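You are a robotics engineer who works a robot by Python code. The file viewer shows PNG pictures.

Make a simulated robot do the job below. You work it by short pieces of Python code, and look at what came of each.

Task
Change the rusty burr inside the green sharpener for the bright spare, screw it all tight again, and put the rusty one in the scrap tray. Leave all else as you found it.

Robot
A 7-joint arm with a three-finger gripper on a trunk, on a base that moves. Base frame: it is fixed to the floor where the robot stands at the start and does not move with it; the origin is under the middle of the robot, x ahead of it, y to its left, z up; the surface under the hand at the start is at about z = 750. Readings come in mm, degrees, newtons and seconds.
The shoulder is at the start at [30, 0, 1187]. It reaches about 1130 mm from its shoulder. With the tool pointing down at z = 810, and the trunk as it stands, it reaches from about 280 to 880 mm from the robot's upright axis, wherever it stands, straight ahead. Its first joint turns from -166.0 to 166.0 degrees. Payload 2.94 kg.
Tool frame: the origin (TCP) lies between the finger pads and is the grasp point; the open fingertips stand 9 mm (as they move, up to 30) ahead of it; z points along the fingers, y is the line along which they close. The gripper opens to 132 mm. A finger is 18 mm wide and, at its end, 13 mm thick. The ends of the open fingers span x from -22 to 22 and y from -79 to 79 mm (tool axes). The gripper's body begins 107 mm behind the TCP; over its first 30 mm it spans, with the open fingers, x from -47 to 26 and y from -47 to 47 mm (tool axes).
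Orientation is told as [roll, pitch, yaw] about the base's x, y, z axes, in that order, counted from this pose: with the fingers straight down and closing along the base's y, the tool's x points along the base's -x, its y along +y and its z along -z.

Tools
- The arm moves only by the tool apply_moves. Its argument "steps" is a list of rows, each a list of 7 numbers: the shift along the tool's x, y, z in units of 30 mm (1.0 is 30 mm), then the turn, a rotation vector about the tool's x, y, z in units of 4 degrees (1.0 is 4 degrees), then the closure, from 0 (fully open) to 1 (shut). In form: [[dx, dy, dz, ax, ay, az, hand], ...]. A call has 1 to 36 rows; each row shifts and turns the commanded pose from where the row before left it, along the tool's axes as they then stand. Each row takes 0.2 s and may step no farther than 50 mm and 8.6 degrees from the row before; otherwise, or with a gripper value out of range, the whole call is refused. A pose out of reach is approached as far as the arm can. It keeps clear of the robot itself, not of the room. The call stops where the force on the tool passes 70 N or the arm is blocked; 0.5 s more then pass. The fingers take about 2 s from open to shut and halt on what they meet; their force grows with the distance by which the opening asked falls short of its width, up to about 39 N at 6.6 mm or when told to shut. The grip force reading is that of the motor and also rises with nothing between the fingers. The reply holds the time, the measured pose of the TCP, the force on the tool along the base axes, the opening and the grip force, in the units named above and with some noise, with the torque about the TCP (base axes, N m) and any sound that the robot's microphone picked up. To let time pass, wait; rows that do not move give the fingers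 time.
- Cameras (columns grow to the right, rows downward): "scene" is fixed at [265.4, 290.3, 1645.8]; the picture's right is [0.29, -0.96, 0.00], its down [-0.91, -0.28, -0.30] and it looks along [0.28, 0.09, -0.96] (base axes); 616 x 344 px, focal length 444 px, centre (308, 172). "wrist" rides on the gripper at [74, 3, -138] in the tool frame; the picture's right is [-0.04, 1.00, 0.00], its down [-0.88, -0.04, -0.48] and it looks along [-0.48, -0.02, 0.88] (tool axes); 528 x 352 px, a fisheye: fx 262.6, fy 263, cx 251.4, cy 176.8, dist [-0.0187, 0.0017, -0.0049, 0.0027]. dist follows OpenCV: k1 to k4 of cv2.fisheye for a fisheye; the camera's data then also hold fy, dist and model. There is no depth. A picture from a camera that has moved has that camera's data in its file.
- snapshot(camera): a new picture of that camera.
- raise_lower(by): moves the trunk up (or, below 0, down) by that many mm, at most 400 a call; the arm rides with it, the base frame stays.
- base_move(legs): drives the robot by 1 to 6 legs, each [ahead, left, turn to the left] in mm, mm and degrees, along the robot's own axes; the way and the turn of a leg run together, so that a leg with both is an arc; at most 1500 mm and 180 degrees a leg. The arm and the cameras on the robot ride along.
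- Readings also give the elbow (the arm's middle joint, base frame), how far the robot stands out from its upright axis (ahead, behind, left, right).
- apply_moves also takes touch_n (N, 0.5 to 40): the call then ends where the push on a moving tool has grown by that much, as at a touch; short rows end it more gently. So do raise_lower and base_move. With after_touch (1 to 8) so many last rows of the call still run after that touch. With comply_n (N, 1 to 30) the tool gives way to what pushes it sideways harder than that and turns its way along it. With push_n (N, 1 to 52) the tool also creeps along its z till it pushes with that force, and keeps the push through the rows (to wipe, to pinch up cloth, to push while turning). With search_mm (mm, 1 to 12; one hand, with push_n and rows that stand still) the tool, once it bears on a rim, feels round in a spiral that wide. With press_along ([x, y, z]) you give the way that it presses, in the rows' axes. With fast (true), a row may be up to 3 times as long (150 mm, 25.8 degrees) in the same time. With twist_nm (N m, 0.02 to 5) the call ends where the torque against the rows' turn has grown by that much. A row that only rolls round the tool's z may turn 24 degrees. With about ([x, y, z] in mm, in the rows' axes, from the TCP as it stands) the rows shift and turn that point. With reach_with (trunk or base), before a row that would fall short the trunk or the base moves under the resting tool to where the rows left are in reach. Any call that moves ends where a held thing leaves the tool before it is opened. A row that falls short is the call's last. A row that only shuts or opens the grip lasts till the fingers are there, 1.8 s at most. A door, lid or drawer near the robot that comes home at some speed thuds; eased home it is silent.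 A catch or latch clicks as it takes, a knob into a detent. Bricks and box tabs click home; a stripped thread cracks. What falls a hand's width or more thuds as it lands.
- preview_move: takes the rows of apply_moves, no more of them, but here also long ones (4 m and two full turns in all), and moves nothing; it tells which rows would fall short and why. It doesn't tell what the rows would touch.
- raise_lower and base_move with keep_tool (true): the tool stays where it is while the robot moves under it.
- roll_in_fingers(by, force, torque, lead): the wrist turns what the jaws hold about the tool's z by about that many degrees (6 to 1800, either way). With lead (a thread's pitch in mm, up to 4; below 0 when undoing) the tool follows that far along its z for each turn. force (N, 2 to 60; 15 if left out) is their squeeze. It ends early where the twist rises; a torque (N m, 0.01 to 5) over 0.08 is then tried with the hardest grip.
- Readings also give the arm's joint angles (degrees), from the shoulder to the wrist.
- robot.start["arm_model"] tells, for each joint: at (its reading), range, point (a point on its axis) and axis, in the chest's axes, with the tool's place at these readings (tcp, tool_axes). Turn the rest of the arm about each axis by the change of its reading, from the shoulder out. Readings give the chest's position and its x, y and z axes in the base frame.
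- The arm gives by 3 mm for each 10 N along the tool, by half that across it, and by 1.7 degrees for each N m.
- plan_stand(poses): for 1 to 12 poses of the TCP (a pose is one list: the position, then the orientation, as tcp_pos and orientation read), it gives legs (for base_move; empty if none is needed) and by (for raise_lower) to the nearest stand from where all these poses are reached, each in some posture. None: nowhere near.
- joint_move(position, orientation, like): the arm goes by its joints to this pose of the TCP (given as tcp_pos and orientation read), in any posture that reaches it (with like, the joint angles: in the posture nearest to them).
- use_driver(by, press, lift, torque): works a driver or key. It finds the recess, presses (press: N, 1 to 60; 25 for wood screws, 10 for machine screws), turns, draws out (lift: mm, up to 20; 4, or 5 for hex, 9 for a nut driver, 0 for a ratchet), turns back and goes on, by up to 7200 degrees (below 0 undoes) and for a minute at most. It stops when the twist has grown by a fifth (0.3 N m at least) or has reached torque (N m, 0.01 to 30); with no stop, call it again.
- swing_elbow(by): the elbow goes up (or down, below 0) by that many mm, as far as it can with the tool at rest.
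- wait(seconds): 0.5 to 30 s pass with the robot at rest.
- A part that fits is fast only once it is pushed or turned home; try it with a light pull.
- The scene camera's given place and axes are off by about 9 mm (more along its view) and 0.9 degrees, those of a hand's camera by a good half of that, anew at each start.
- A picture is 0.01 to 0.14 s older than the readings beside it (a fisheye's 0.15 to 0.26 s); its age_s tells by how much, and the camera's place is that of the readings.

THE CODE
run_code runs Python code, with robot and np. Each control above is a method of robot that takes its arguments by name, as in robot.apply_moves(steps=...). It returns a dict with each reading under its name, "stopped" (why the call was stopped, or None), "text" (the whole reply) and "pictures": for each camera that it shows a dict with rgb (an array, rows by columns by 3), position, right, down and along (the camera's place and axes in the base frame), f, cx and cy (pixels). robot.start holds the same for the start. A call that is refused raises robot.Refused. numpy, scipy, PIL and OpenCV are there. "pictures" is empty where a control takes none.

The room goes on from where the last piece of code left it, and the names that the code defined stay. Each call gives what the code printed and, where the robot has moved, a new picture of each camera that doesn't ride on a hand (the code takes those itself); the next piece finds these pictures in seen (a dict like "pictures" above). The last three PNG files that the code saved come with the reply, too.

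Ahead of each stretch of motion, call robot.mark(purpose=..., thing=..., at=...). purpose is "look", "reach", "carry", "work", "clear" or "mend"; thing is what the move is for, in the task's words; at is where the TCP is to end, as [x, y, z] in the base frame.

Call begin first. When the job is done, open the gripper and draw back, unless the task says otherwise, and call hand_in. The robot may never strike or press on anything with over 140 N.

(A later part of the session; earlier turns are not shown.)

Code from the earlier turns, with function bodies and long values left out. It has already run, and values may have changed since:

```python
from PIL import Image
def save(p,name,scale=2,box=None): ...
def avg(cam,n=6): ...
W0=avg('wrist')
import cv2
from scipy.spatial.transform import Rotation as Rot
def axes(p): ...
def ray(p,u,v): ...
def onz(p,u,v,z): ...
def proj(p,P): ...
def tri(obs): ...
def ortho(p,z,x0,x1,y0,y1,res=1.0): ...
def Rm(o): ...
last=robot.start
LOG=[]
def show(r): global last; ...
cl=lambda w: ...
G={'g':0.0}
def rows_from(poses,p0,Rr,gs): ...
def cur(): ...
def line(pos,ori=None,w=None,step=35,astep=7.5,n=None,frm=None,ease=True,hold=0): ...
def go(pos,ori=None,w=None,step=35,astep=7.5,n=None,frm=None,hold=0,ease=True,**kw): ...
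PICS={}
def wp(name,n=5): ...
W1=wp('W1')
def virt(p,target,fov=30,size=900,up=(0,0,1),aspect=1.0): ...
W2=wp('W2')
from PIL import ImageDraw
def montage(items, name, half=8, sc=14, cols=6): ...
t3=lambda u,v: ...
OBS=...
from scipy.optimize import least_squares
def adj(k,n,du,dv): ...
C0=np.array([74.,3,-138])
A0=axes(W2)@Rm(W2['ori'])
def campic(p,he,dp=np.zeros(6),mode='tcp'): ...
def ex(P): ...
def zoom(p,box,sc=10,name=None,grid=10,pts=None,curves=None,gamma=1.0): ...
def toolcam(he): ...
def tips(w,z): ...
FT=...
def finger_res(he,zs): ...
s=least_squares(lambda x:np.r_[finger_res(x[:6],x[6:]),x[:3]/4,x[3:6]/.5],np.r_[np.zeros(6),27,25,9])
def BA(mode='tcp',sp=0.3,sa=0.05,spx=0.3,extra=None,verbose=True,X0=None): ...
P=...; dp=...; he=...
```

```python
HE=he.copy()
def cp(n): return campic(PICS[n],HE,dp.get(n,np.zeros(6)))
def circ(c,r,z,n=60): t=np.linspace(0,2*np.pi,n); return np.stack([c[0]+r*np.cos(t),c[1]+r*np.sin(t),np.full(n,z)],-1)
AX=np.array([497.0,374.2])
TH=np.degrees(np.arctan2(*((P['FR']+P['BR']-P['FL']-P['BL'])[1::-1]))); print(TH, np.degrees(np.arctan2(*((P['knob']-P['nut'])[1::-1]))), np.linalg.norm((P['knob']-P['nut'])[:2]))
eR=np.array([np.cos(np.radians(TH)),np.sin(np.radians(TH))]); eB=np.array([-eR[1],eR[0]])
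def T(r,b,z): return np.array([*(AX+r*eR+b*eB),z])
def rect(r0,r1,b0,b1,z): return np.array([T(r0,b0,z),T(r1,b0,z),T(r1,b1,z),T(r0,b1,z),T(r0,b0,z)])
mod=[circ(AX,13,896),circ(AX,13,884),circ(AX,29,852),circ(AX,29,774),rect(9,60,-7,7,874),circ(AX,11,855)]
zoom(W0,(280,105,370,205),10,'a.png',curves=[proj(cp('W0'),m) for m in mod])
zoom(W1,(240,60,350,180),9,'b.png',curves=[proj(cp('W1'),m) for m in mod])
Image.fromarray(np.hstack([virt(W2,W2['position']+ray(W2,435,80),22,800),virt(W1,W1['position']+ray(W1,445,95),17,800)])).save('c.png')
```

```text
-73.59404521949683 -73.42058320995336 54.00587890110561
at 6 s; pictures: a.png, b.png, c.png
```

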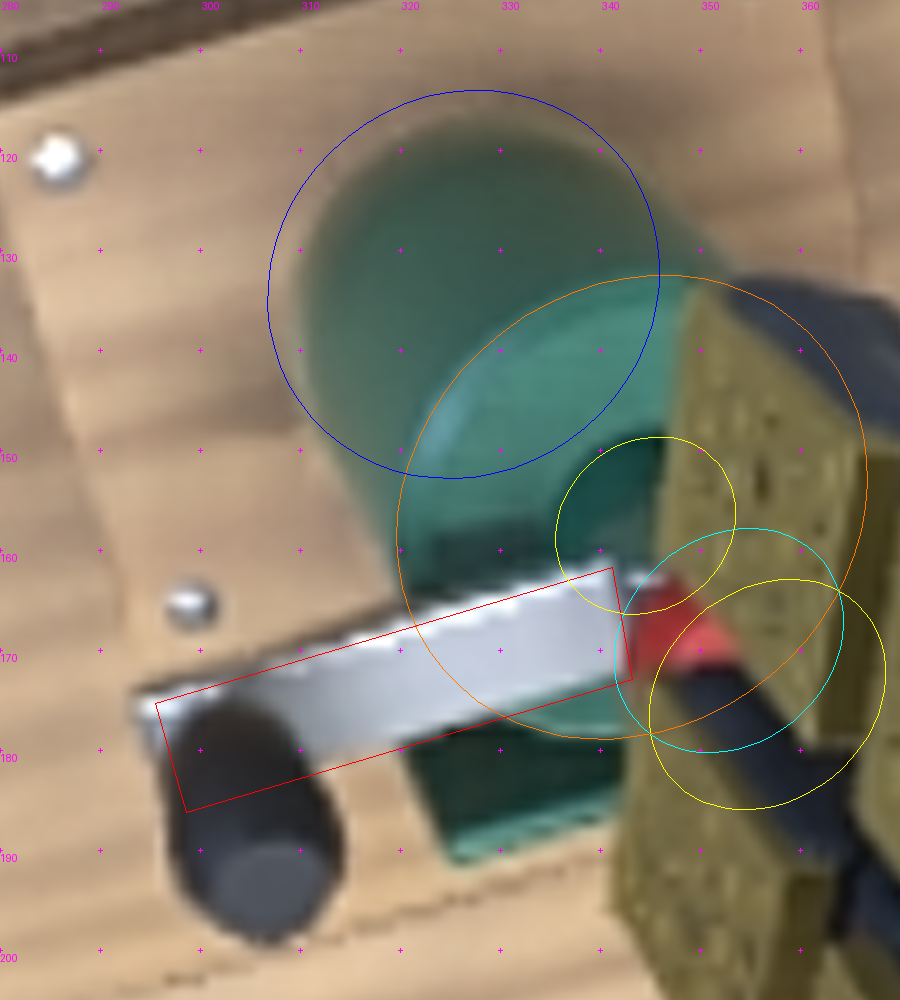

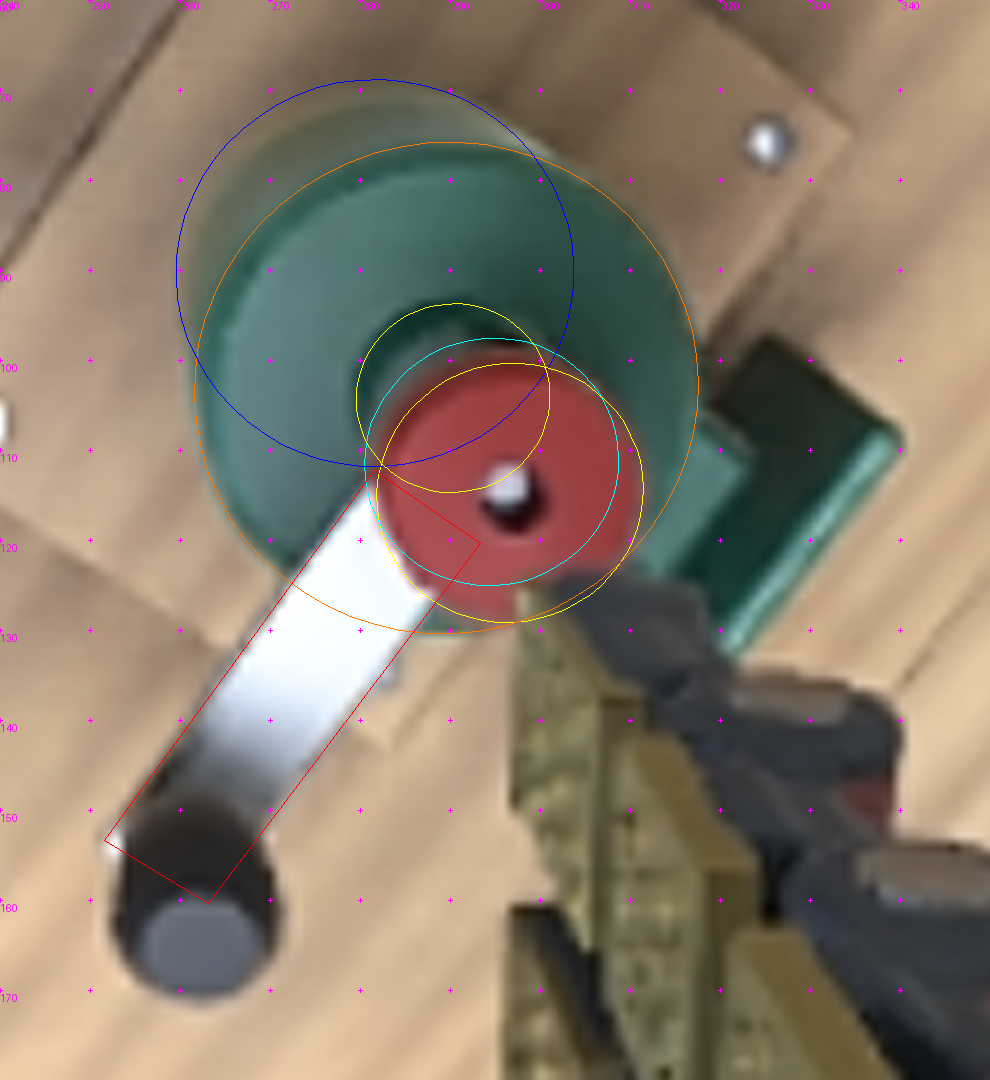

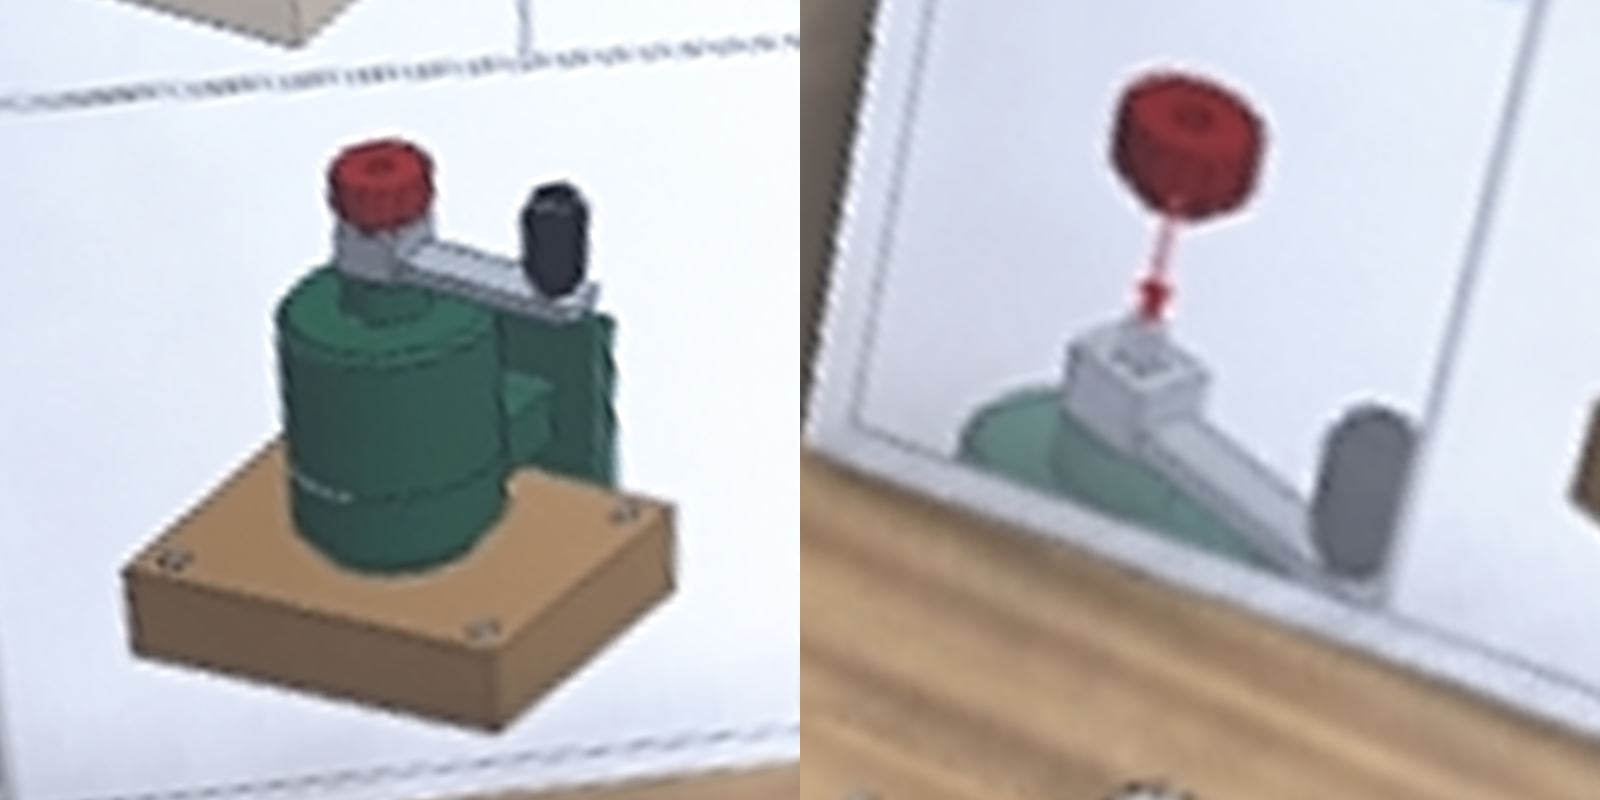

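```python
YAW=-73.5
go([497,374.2,935],[0,0,YAW],w=40,step=20,hold=2)
W3=wp('W3',3)
ks=['FL','FR','BL','BR','nut','knob','PR','fc1','fc2']
pr={k:proj(cp('W3'),P[k]) for k in ks}
montage([(k,W3,*pr[k]) for k in ks],'b.png');print(pr)
zoom(W3,(180,90,320,240),8,'a.png',pts=proj(toolcam(HE),tips(last['gripper_width'],30)),curves=[proj(cp('W3'),m) for m in [circ(AX,12.5,896),circ(AX,12.5,884)]])
```

```text
time: 7.3 | tcp_pos: [497.3, 375.1, 936.7] | orientation: [0.0, 0.1, -73.4] | contact_force: [0.0, 0.4, 0.4] | mean force: [-0.06, 0.08, -0.37] | ft_torque: [-0.01, -0.01, -0.02] | gripper_width: 40.1 | grip_force: 0.1 | joint angles: [-38.7, 27.8, 20.7, 92.3, 0.2, 38.9, 112.0] | joints allow a turn about the tool's z of: [60.0, -280.0] | STOP: None
{'FL': array([210.9 ,  68.21]), 'FR': array([218.03, 151.32]), 'BL': array([274.8 ,  65.11]), 'BR': array([275.32, 148.99]), 'nut': array([240.6 , 150.62]), 'knob': array([244.39, 216.52]), 'PR': array([343.08,  23.69]), 'fc1': array([164.74, 233.32]), 'fc2': array([298.65, 231.38])}
at 7 s; pictures: scene, b.png, a.png
```

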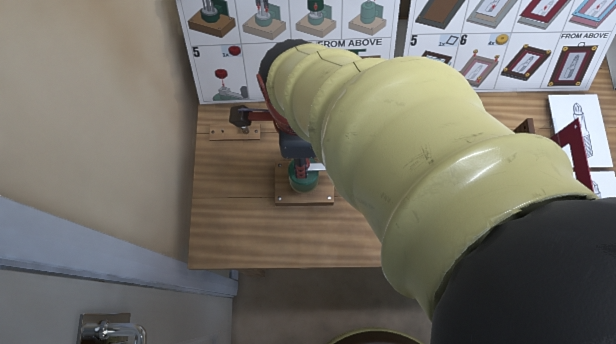

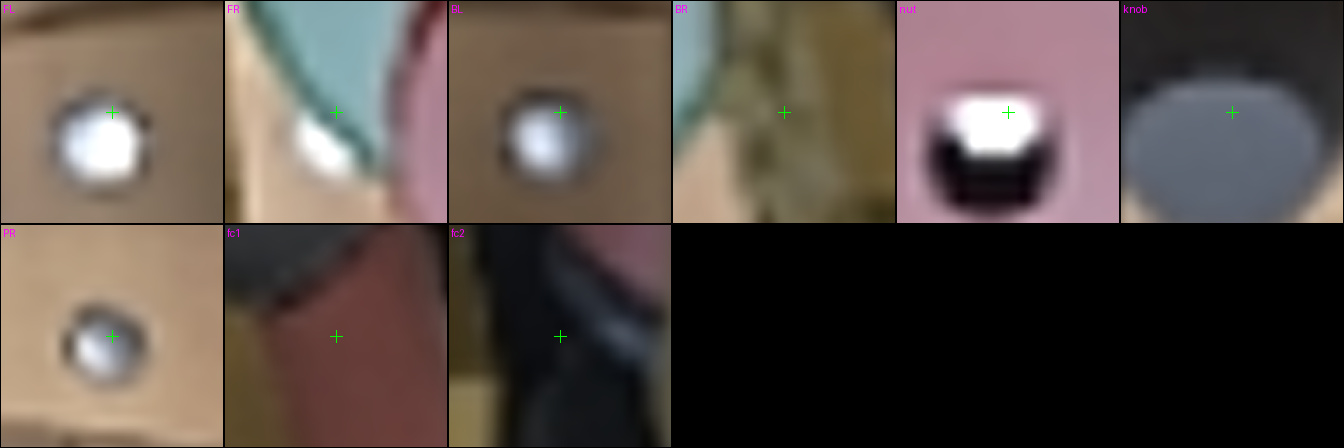

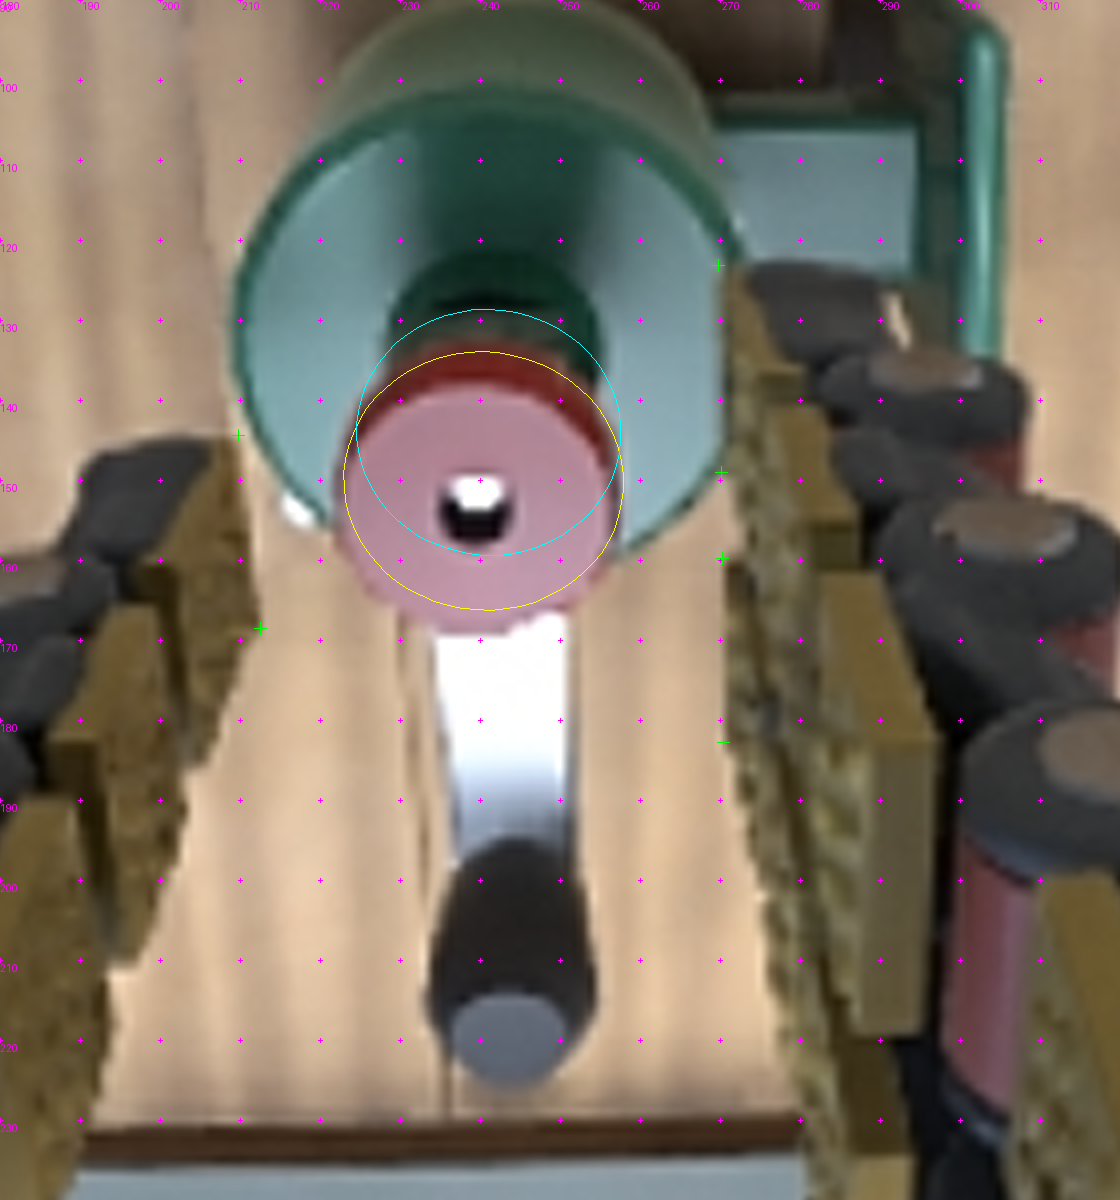

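```python
for k,(du,dv) in {'FL':(-12,31),'BL':(-10,27),'nut':(-17,42),'knob':(-10,44),'PR':(-7,11)}.items(): OBS[k]['W3']=tuple(pr[k]+np.array([du,dv])/14)
p=W3;R=Rm(p['ori']); print(R.T@(p['position']-p['tcp']),(axes(p)@R).round(4).tolist())
for m in('tcp','cam'): he,dp,P=BA(m,extra=ex); print(np.mean([P[k] for k in('FL','FR','BL','BR')],0))
he,dp,P=BA('tcp',sp=1.5,sa=.15,extra=ex)
for n,p in PICS.items(): print(n,p['position']-p['tcp']-Rm(p['ori'])@C0)
print([l['chest position'] for l in LOG])
S3=avg('scene',3); save(S3,'a.png',8,(500,70,616,210))
```

```text
[  73.68    3.22 -136.37] [[-0.0454, 0.999, -0.0001], [-0.8785, -0.04, -0.4761], [-0.4756, -0.0215, 0.8794]]
tcp cost 42.6 he [-1.55  7.64  6.46  0.21 -0.47 -0.15] sd [0.73 0.43 0.7  0.12 0.27 0.12] tips [28.43 26.95  8.92]
  W0 [-0.06  0.39 -0.06  0.   -0.   -0.  ]
  W1 [-0.35 -0.38 -0.1  -0.01  0.02 -0.04]
  W2 [ 0.5  -0.9   0.8  -0.02  0.    0.12]
  W3 [-0.02  0.86 -0.38  0.02 -0.01 -0.02]
  FL [449.38 410.83 779.08] [0.62 0.78 2.21]
  FR [477.75 315.35 779.06] [0.53 0.53 2.22]
  BL [515.94 430.81 779.11] [0.45 0.88 2.22]
  BR [543.85 335.28 779.13] [0.61 0.57 2.22]
  PL [554.33 595.04 757.74] [1.44 3.48 4.66]
  PR [581.84 505.47 757.73] [1.41 1.95 4.66]
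  spare [575.67 525.79 794.08] [1.57 2.18 4.44]
  nut [496.73 373.76 898.66] [0.31 0.42 1.26]
  knob [512.08 322.27 904.33] [0.34 0.39 1.12]
  y1 [711.02 178.29 771.87] [2.09 1.31 3.75]
  y2 [722.58 140.29 771.87] [2.16 1.55 3.75]
  y3 [733.89 102.49 771.84] [2.24 1.79 3.75]
  y4 [745.45  64.21 771.89] [2.32 2.04 3.76]
  fc1 [417.3  144.99 759.54] [0.99 1.66 3.66]
  fc2 [622.96 206.72 761.62] [1.68 1.15 3.74]
[496.73 373.07 779.09]
cam cost 44.2 he [-1.11  8.22  6.77  0.31 -0.67  0.12] sd [0.79 0.46 0.71 0.13 0.3  0.13] tips [28.25 26.79  8.93]
  W0 [ 0.24 -0.4   0.08 -0.06 -0.03 -0.04]
  W1 [ 0.19  0.72 -0.09  0.14 -0.02 -0.03]
  W2 [ 0.06 -0.99  0.22 -0.12  0.01  0.1 ]
  W3 [-0.75  0.5  -0.21  0.06  0.03 -0.05]
  FL [448.75 410.15 778.53] [0.69 0.75 2.26]
  FR [476.53 314.71 778.57] [0.61 0.57 2.27]
  BL [515.26 429.84 778.57] [0.52 0.84 2.28]
  BR [542.81 334.33 778.63] [0.66 0.61 2.28]
  PL [554.73 593.87 755.88] [1.48 3.47 4.85]
  PR [581.76 504.21 755.88] [1.46 1.92 4.85]
  spare [576.43 525.59 790.38] [1.55 2.1  4.47]
  nut [496.12 372.68 895.78] [0.36 0.45 1.23]
  knob [510.89 321.63 903.16] [0.39 0.42 1.09]
  y1 [707.33 177.67 773.56] [2.12 1.41 3.76]
  y2 [718.74 139.83 773.55] [2.2  1.66 3.76]
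  y3 [729.89 102.18 773.53] [2.28 1.91 3.76]
  y4 [741.31  64.01 773.57] [2.36 2.17 3.76]
  fc1 [415.49 146.67 761.83] [1.08 1.72 3.6 ]
  fc2 [619.95 206.35 763.22] [1.72 1.24 3.71]
[495.84 372.26 778.58]
tcp cost 17.4 he [-1.91  7.44  6.26  0.12 -0.32 -0.09] sd [0.83 0.68 0.72 0.19 0.31 0.15] tips [28.49 27.    8.92]
  W0 [-0.    0.61 -0.78 -0.07 -0.02 -0.08]
  W1 [-0.63 -0.9  -0.36  0.06 -0.   -0.09]
  W2 [ 0.6  -0.69  2.09 -0.07  0.02  0.4 ]
  W3 [ 0.03  0.99 -0.62  0.05  0.02 -0.07]
  FL [449.23 411.2  777.83] [1.05 1.17 3.84]
  FR [477.67 315.35 777.81] [1.04 1.18 3.84]
  BL [516.09 431.29 777.84] [1.15 1.32 3.85]
  BR [544.27 335.27 777.87] [1.37 1.13 3.85]
  PL [555.81 597.41 754.45] [2.1  4.45 6.25]
  PR [583.06 506.89 754.45] [2.26 2.63 6.25]
  spare [576.59 527.56 791.41] [2.32 2.89 5.78]
  nut [496.85 373.36 897.26] [0.95 0.89 2.36]
  knob [512.1  321.96 903.7 ] [1.02 1.03 2.19]
  y1 [710.89 177.71 770.12] [3.74 2.65 5.43]
  y2 [722.31 139.68 770.12] [3.88 3.1  5.44]
  y3 [733.48 101.87 770.09] [4.03 3.56 5.44]
  y4 [744.9   63.58 770.13] [4.18 4.03 5.44]
  fc1 [416.6  145.06 758.26] [1.44 3.07 5.42]
  fc2 [622.58 206.46 760.27] [2.65 2.26 5.25]
W0 [-1.98  1.56 -2.35]
W1 [-2.14 -2.26 -1.17]
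W2 [-0.43  0.73  0.67]
W3 [ 0.3  -0.24 -1.63]
[[3.9, 5.2, 1186.1], [5.0, 6.1, 1185.8], [5.0, 5.9, 1185.8], [5.0, 5.9, 1185.8], [5.0, 5.9, 1185.8], [5.0, 5.9, 1185.8], [5.0, 6.0, 1185.8]]
at 7 s; pictures: a.png
```

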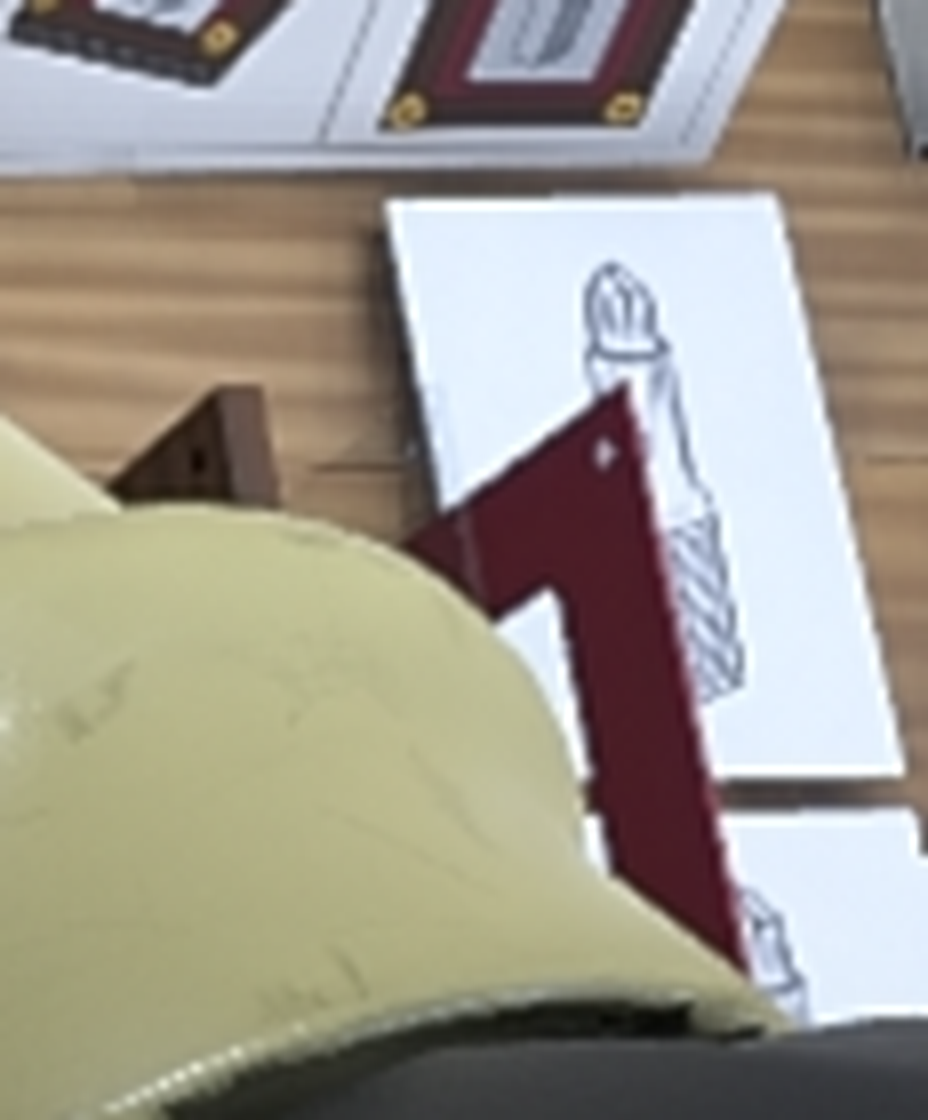

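```python
HE=he.copy(); PP=dict(P)
def rel(d,dyaw=0,w=None,step=20,n=None,hold=0,astep=7.5,ease=True,**kw):
    p=np.array(last['tcp_pos']);o=np.array(last['orientation'],float)
    return go(p+np.array(d,float),o+[0,0,dyaw],w,step,astep,n,hold=hold,ease=ease,**kw)
def intool(u,v,z): return onz(toolcam(HE),u,v,z)
print(intool(239.4,153.6,38.8))
go([496.8,372.5,917.5],[0,0,YAW],step=12,hold=1)
W4=wp('W4',3);p=W4; print(p['position']-p['tcp']-Rm(p['ori'])@C0)
tc=toolcam(HE)
zoom(W4,(180,100,320,250),8,'a.png',curves=[proj(tc,circ([0,0],12.5,20)),proj(tc,circ([0,0],12.5,32))],pts=[proj(tc,[0,0,20])])
ks=['FL','BL','nut','knob','PR','spare']
pr={k:proj(cp('W4'),P[k]) for k in ks}
montage([(k,W4,*pr[k]) for k in ks],'b.png')
```

```text
[-2.48 -1.31 38.8 ]
time: 8.3 | tcp_pos: [497.1, 371.9, 918.5] | orientation: [0.0, 0.1, -73.4] | contact_force: [0.5, -0.4, -0.5] | ft_torque: [-0.02, 0.0, 0.0] | gripper_width: 40.1 | grip_force: 0.1 | joint angles: [-38.5, 28.8, 21.6, 92.3, 0.2, 37.0, 111.8] | joints allow a turn about the tool's z of: [60.0, -280.0] | STOP: None
[-1.2  -0.24 -1.43]
at 8 s; pictures: scene, a.png, b.png
```

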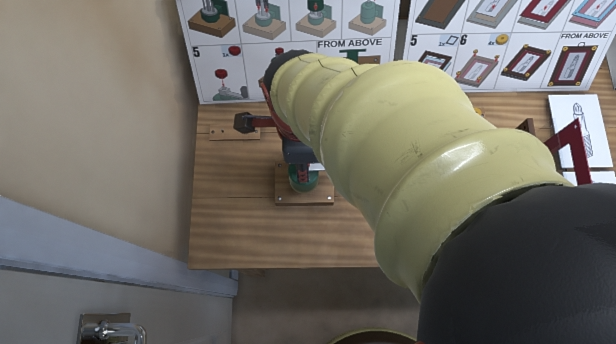

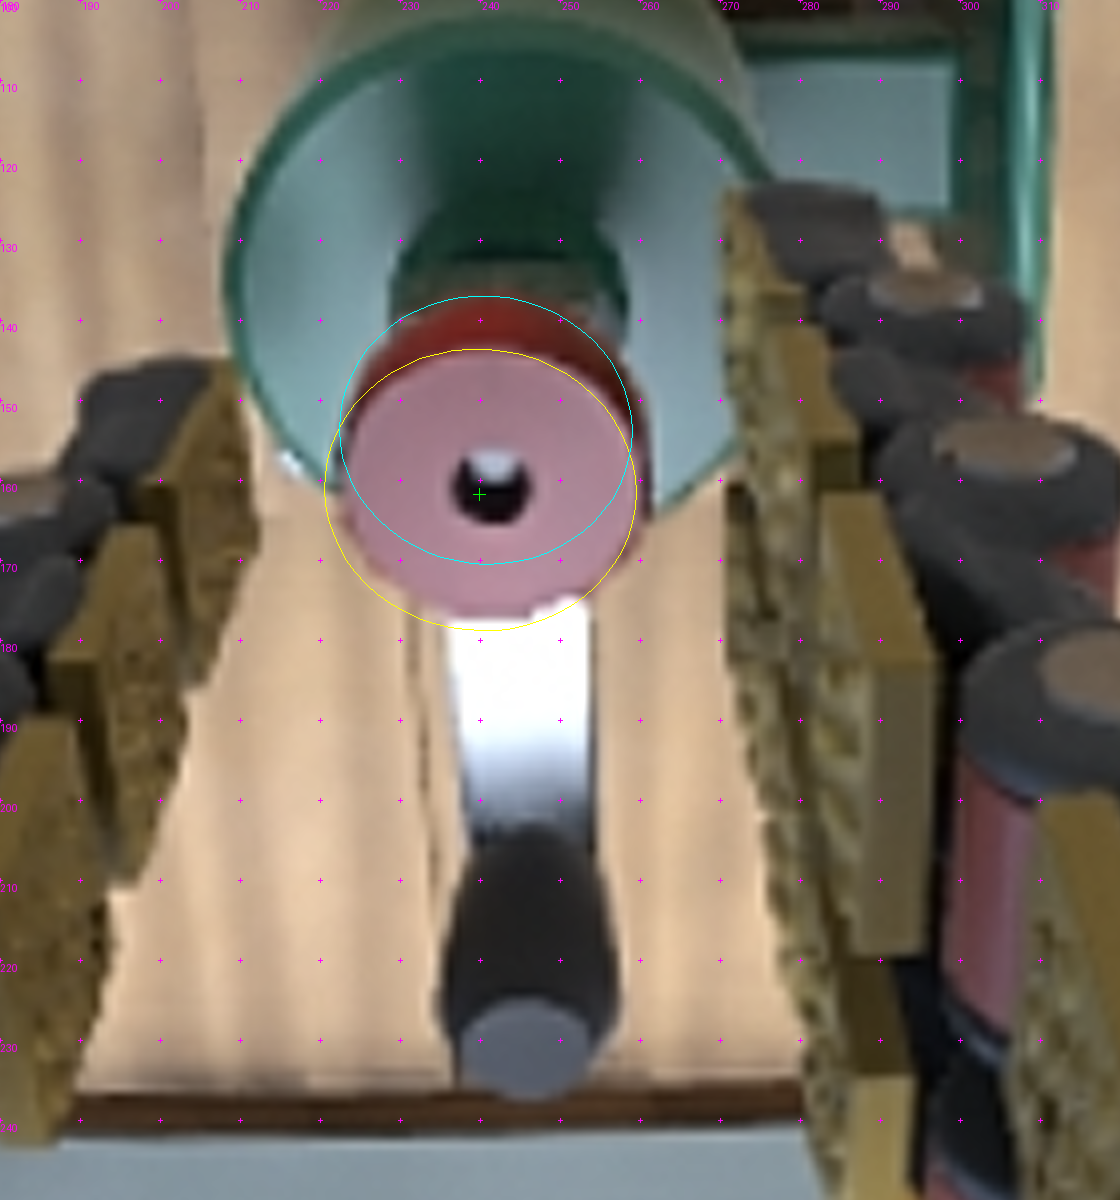

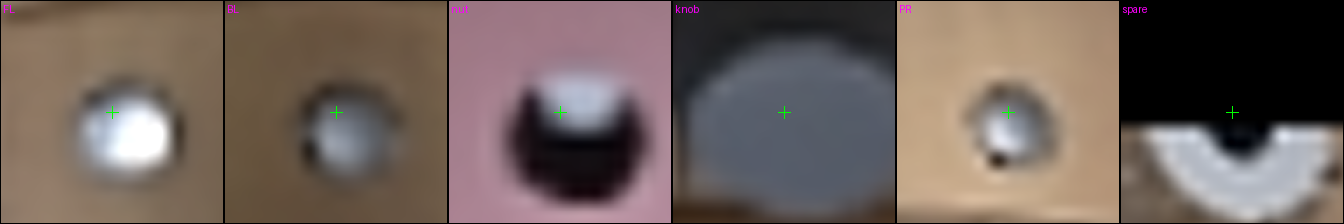

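```python
for k,(du,dv) in {'FL':(16,19),'BL':(13,19),'nut':(15,25),'knob':(15,19),'PR':(3,14)}.items(): OBS[k]['W4']=tuple(pr[k]+np.array([du,dv])/14)
def trel(d,a=(0,0,0),w=None,n=1,hold=0,**kw):
    if w is not None: G['g']=cl(w)
    return show(robot.apply_moves(steps=[[*(np.array(d,float)/30/n),*(np.array(a,float)/4/n),G['g']]]*n+[[0]*6+[G['g']]]*hold,**kw))
trel([0,1.0,0.3],w=33)
robot.mark(purpose='work',thing='red nut of the green sharpener',at=[497.5,372.3,920])
r=show(robot.roll_in_fingers(by=-360,force=20,torque=0.8,lead=-1.0))
W5=wp('W5',3); save(W5,'b.png',3)
zoom(W5,(180,100,320,250),8,'a.png',curves=[proj(tc,circ([0,0],12.5,20)),proj(tc,circ([0,0],12.5,32))],pts=[proj(tc,[0,0,20])])
```

```text
time: 9.0 | tcp_pos: [497.9, 371.7, 918.1] | orientation: [-0.1, 0.0, -73.4] | contact_force: [-0.4, 0.3, 0.4] | ft_torque: [0.0, 0.0, 0.02] | gripper_width: 33.0 | grip_force: 0.0 | joint angles: [-38.4, 28.9, 21.5, 92.2, 0.2, 37.1, 111.7] | joints allow a turn about the tool's z of: [60.0, -280.0] | STOP: None
time: 22.2 | tcp_pos: [497.0, 373.0, 920.2] | orientation: [-0.1, -0.3, 106.4] | contact_force: [0.4, 0.1, -0.3] | mean force: [1.03, 0.29, -2.66] | ft_torque: [-0.01, 0.0, -0.02] | gripper_width: 37.9 | grip_force: 0.0 | joint angles: [-38.5, 26.6, 25.7, 89.6, 0.5, 37.5, -68.3] | fingers rolled: -360.0 | strokes: 3 | STOP: None
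at 22 s; pictures: scene, b.png, a.png
```

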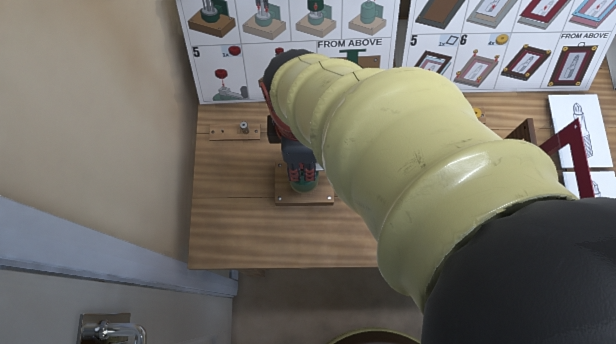

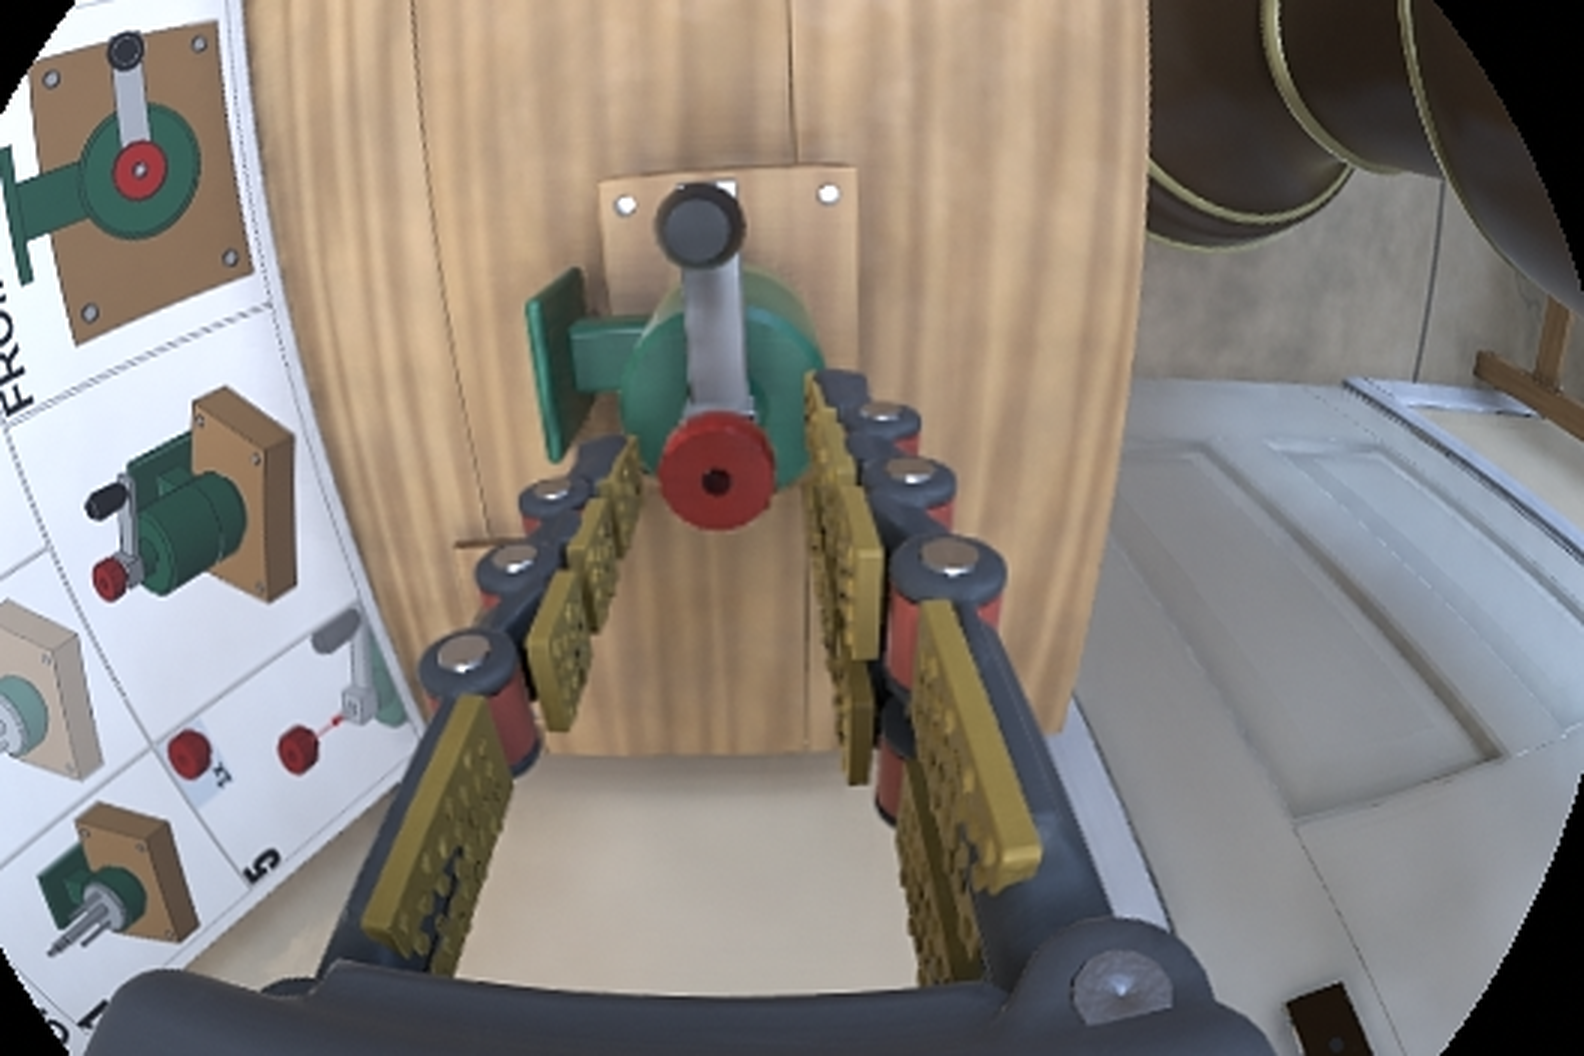

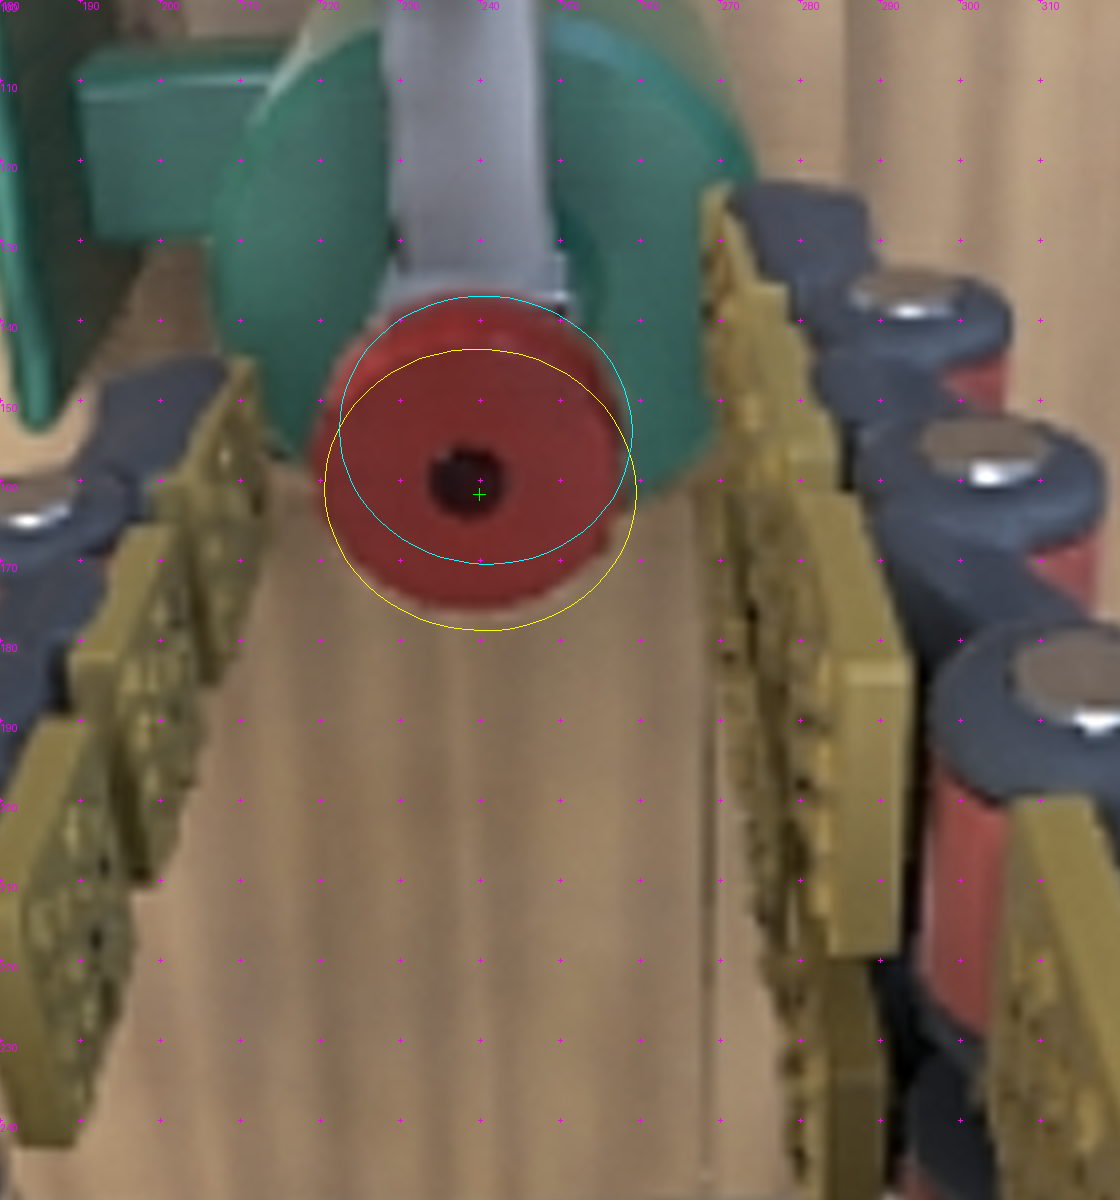

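```python
pr={'BR':t3(626,205),'FR':t3(828,194),'knob':t3(698,229)}
montage([(k,W5,*pr[k]) for k in pr]+[('nut',W5,238.4,160.4)],'b.png',half=14,sc=14)
for k in pr: OBS[k]['W5']=pr[k]
OBS['nut5']={'W5':(238.4,160.4)}
X0=dict(P);X0['nut5']=P['nut']
def ex2(P): return ex(P)+list((P['nut5']-P['nut'])[:2]/0.2)
for m in('cam','tcp'): he,dp,P=BA(m,sp=1.0,sa=.15,extra=ex2,X0=X0); print(np.mean([P[k] for k in('FL','FR','BL','BR')],0))
for n,p in PICS.items(): print(n,p['position']-p['tcp']-Rm(p['ori'])@C0)
```

```text
cam cost 20.8 he [-2.53  7.46  6.    0.11 -0.09 -0.05] sd [0.48 0.39 0.66 0.1  0.17 0.13] tips [28.61 27.1   8.93]
  W0 [ 0.8  -1.08  0.03 -0.08 -0.07 -0.12]
  W1 [ 0.51  0.63 -0.46  0.07 -0.06 -0.08]
  W2 [-0.12 -1.28  0.44 -0.15  0.04  0.38]
  W3 [-0.78  0.59 -0.28  0.1   0.05 -0.07]
  W4 [-0.36  0.88  0.19  0.06  0.07 -0.05]
  W5 [-0.04  0.05  0.08 -0.04 -0.02 -0.01]
  FL [448.17 411.29 774.84] [0.68 0.72 2.55]
  FR [476.59 314.96 774.83] [0.63 0.75 2.56]
  BL [515.42 431.46 774.85] [0.71 0.81 2.56]
  BR [543.48 334.88 774.88] [0.84 0.72 2.56]
  PL [556.11 599.65 749.63] [1.68 3.17 4.72]
  PR [583.25 508.02 749.64] [1.69 1.75 4.72]
  spare [576.72 528.63 787.64] [1.83 2.09 4.69]
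  nut [496.04 372.89 895.35] [0.54 0.6  1.57]
  knob [511.35 321.31 901.61] [0.58 0.63 1.36]
  y1 [711.44 176.11 765.49] [2.99 2.01 3.89]
  y2 [722.83 137.85 765.48] [3.13 2.37 3.89]
  y3 [733.96  99.83 765.46] [3.27 2.74 3.9 ]
  y4 [745.35  61.35 765.5 ] [3.41 3.13 3.9 ]
  fc1 [415.06 143.77 754.65] [1.05 2.35 4.12]
  fc2 [622.28 205.3  756.26] [2.16 1.69 3.93]
  nut5 [496.01 372.89 899.56] [0.55 0.63 1.68]
[495.92 373.15 774.85]
tcp cost 23.0 he [-2.57  7.54  6.04  0.14 -0.09 -0.07] sd [0.49 0.4  0.65 0.1  0.17 0.13] tips [28.59 27.08  8.93]
  W0 [ 0.2  -0.15 -0.6  -0.06 -0.03 -0.09]
  W1 [-0.24 -1.27 -0.24  0.01 -0.03 -0.08]
  W2 [ 1.07 -1.06  1.92 -0.07 -0.    0.42]
  W3 [ 0.48  0.79 -0.7   0.06  0.   -0.04]
  W4 [-0.56  0.94 -0.07  0.03  0.06 -0.04]
  W5 [-0.91  0.59  0.16 -0.05  0.   -0.01]
  FL [449.35 411.27 775.57] [0.63 0.66 2.36]
  FR [477.92 314.89 775.54] [0.57 0.66 2.36]
  BL [516.68 431.49 775.57] [0.65 0.75 2.37]
  BR [544.85 334.89 775.59] [0.75 0.63 2.37]
  PL [557.11 599.63 750.72] [1.63 3.09 4.58]
  PR [584.39 508.07 750.72] [1.63 1.68 4.57]
  spare [577.73 528.53 788.93] [1.82 2.06 4.64]
  nut [497.29 373.04 896.7 ] [0.51 0.57 1.51]
  knob [512.69 321.3  902.65] [0.54 0.58 1.27]
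  y1 [712.79 176.03 766.65] [2.86 1.87 3.76]
  y2 [724.22 137.75 766.65] [2.99 2.21 3.77]
  y3 [735.39  99.7  766.62] [3.13 2.56 3.77]
  y4 [746.81  61.18 766.66] [3.26 2.92 3.77]
  fc1 [416.27 143.24 755.59] [0.99 2.22 4.01]
  fc2 [623.71 205.1  757.21] [2.07 1.56 3.8 ]
  nut5 [497.28 373.04 900.16] [0.53 0.61 1.63]
[497.2  373.13 775.57]
W0 [-1.98  1.56 -2.35]
W1 [-2.14 -2.26 -1.17]
W2 [-0.43  0.73  0.67]
W3 [ 0.3  -0.24 -1.63]
W4 [-1.2  -0.24 -1.43]
W5 [-2.29  0.7  -0.91]
at 22 s; pictures: none, as the robot has not moved
```

```python
HE=he.copy(); PP=dict(P); tc=toolcam(HE); AX=np.array([497.25,373.1])
r=show(robot.roll_in_fingers(by=-1440,force=20,lead=-2.5))
W6=wp('W6',3); save(W6,'b.png',3)
zoom(W6,(180,100,320,250),8,'a.png',curves=[proj(tc,circ([0,0],12.5,20)),proj(tc,circ([0,0],12.5,32))],pts=[proj(tc,[0,0,20])])
```

```text
time: 76.5 | tcp_pos: [496.8, 373.4, 931.9] | orientation: [0.5, -0.2, -172.4] | contact_force: [-0.5, 0.5, -0.7] | ft_torque: [-0.02, 0.03, -0.03] | gripper_width: 24.5 | grip_force: 38.5 | joint angles: [-38.7, 22.3, 32.4, 84.5, -0.3, 40.8, -148.6] | fingers rolled: -1160.0 | strokes: 7 | stopped: it has come off its thread and is still held | STOP: it has come off its thread and is still held
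at 77 s; pictures: scene, b.png, a.png
```

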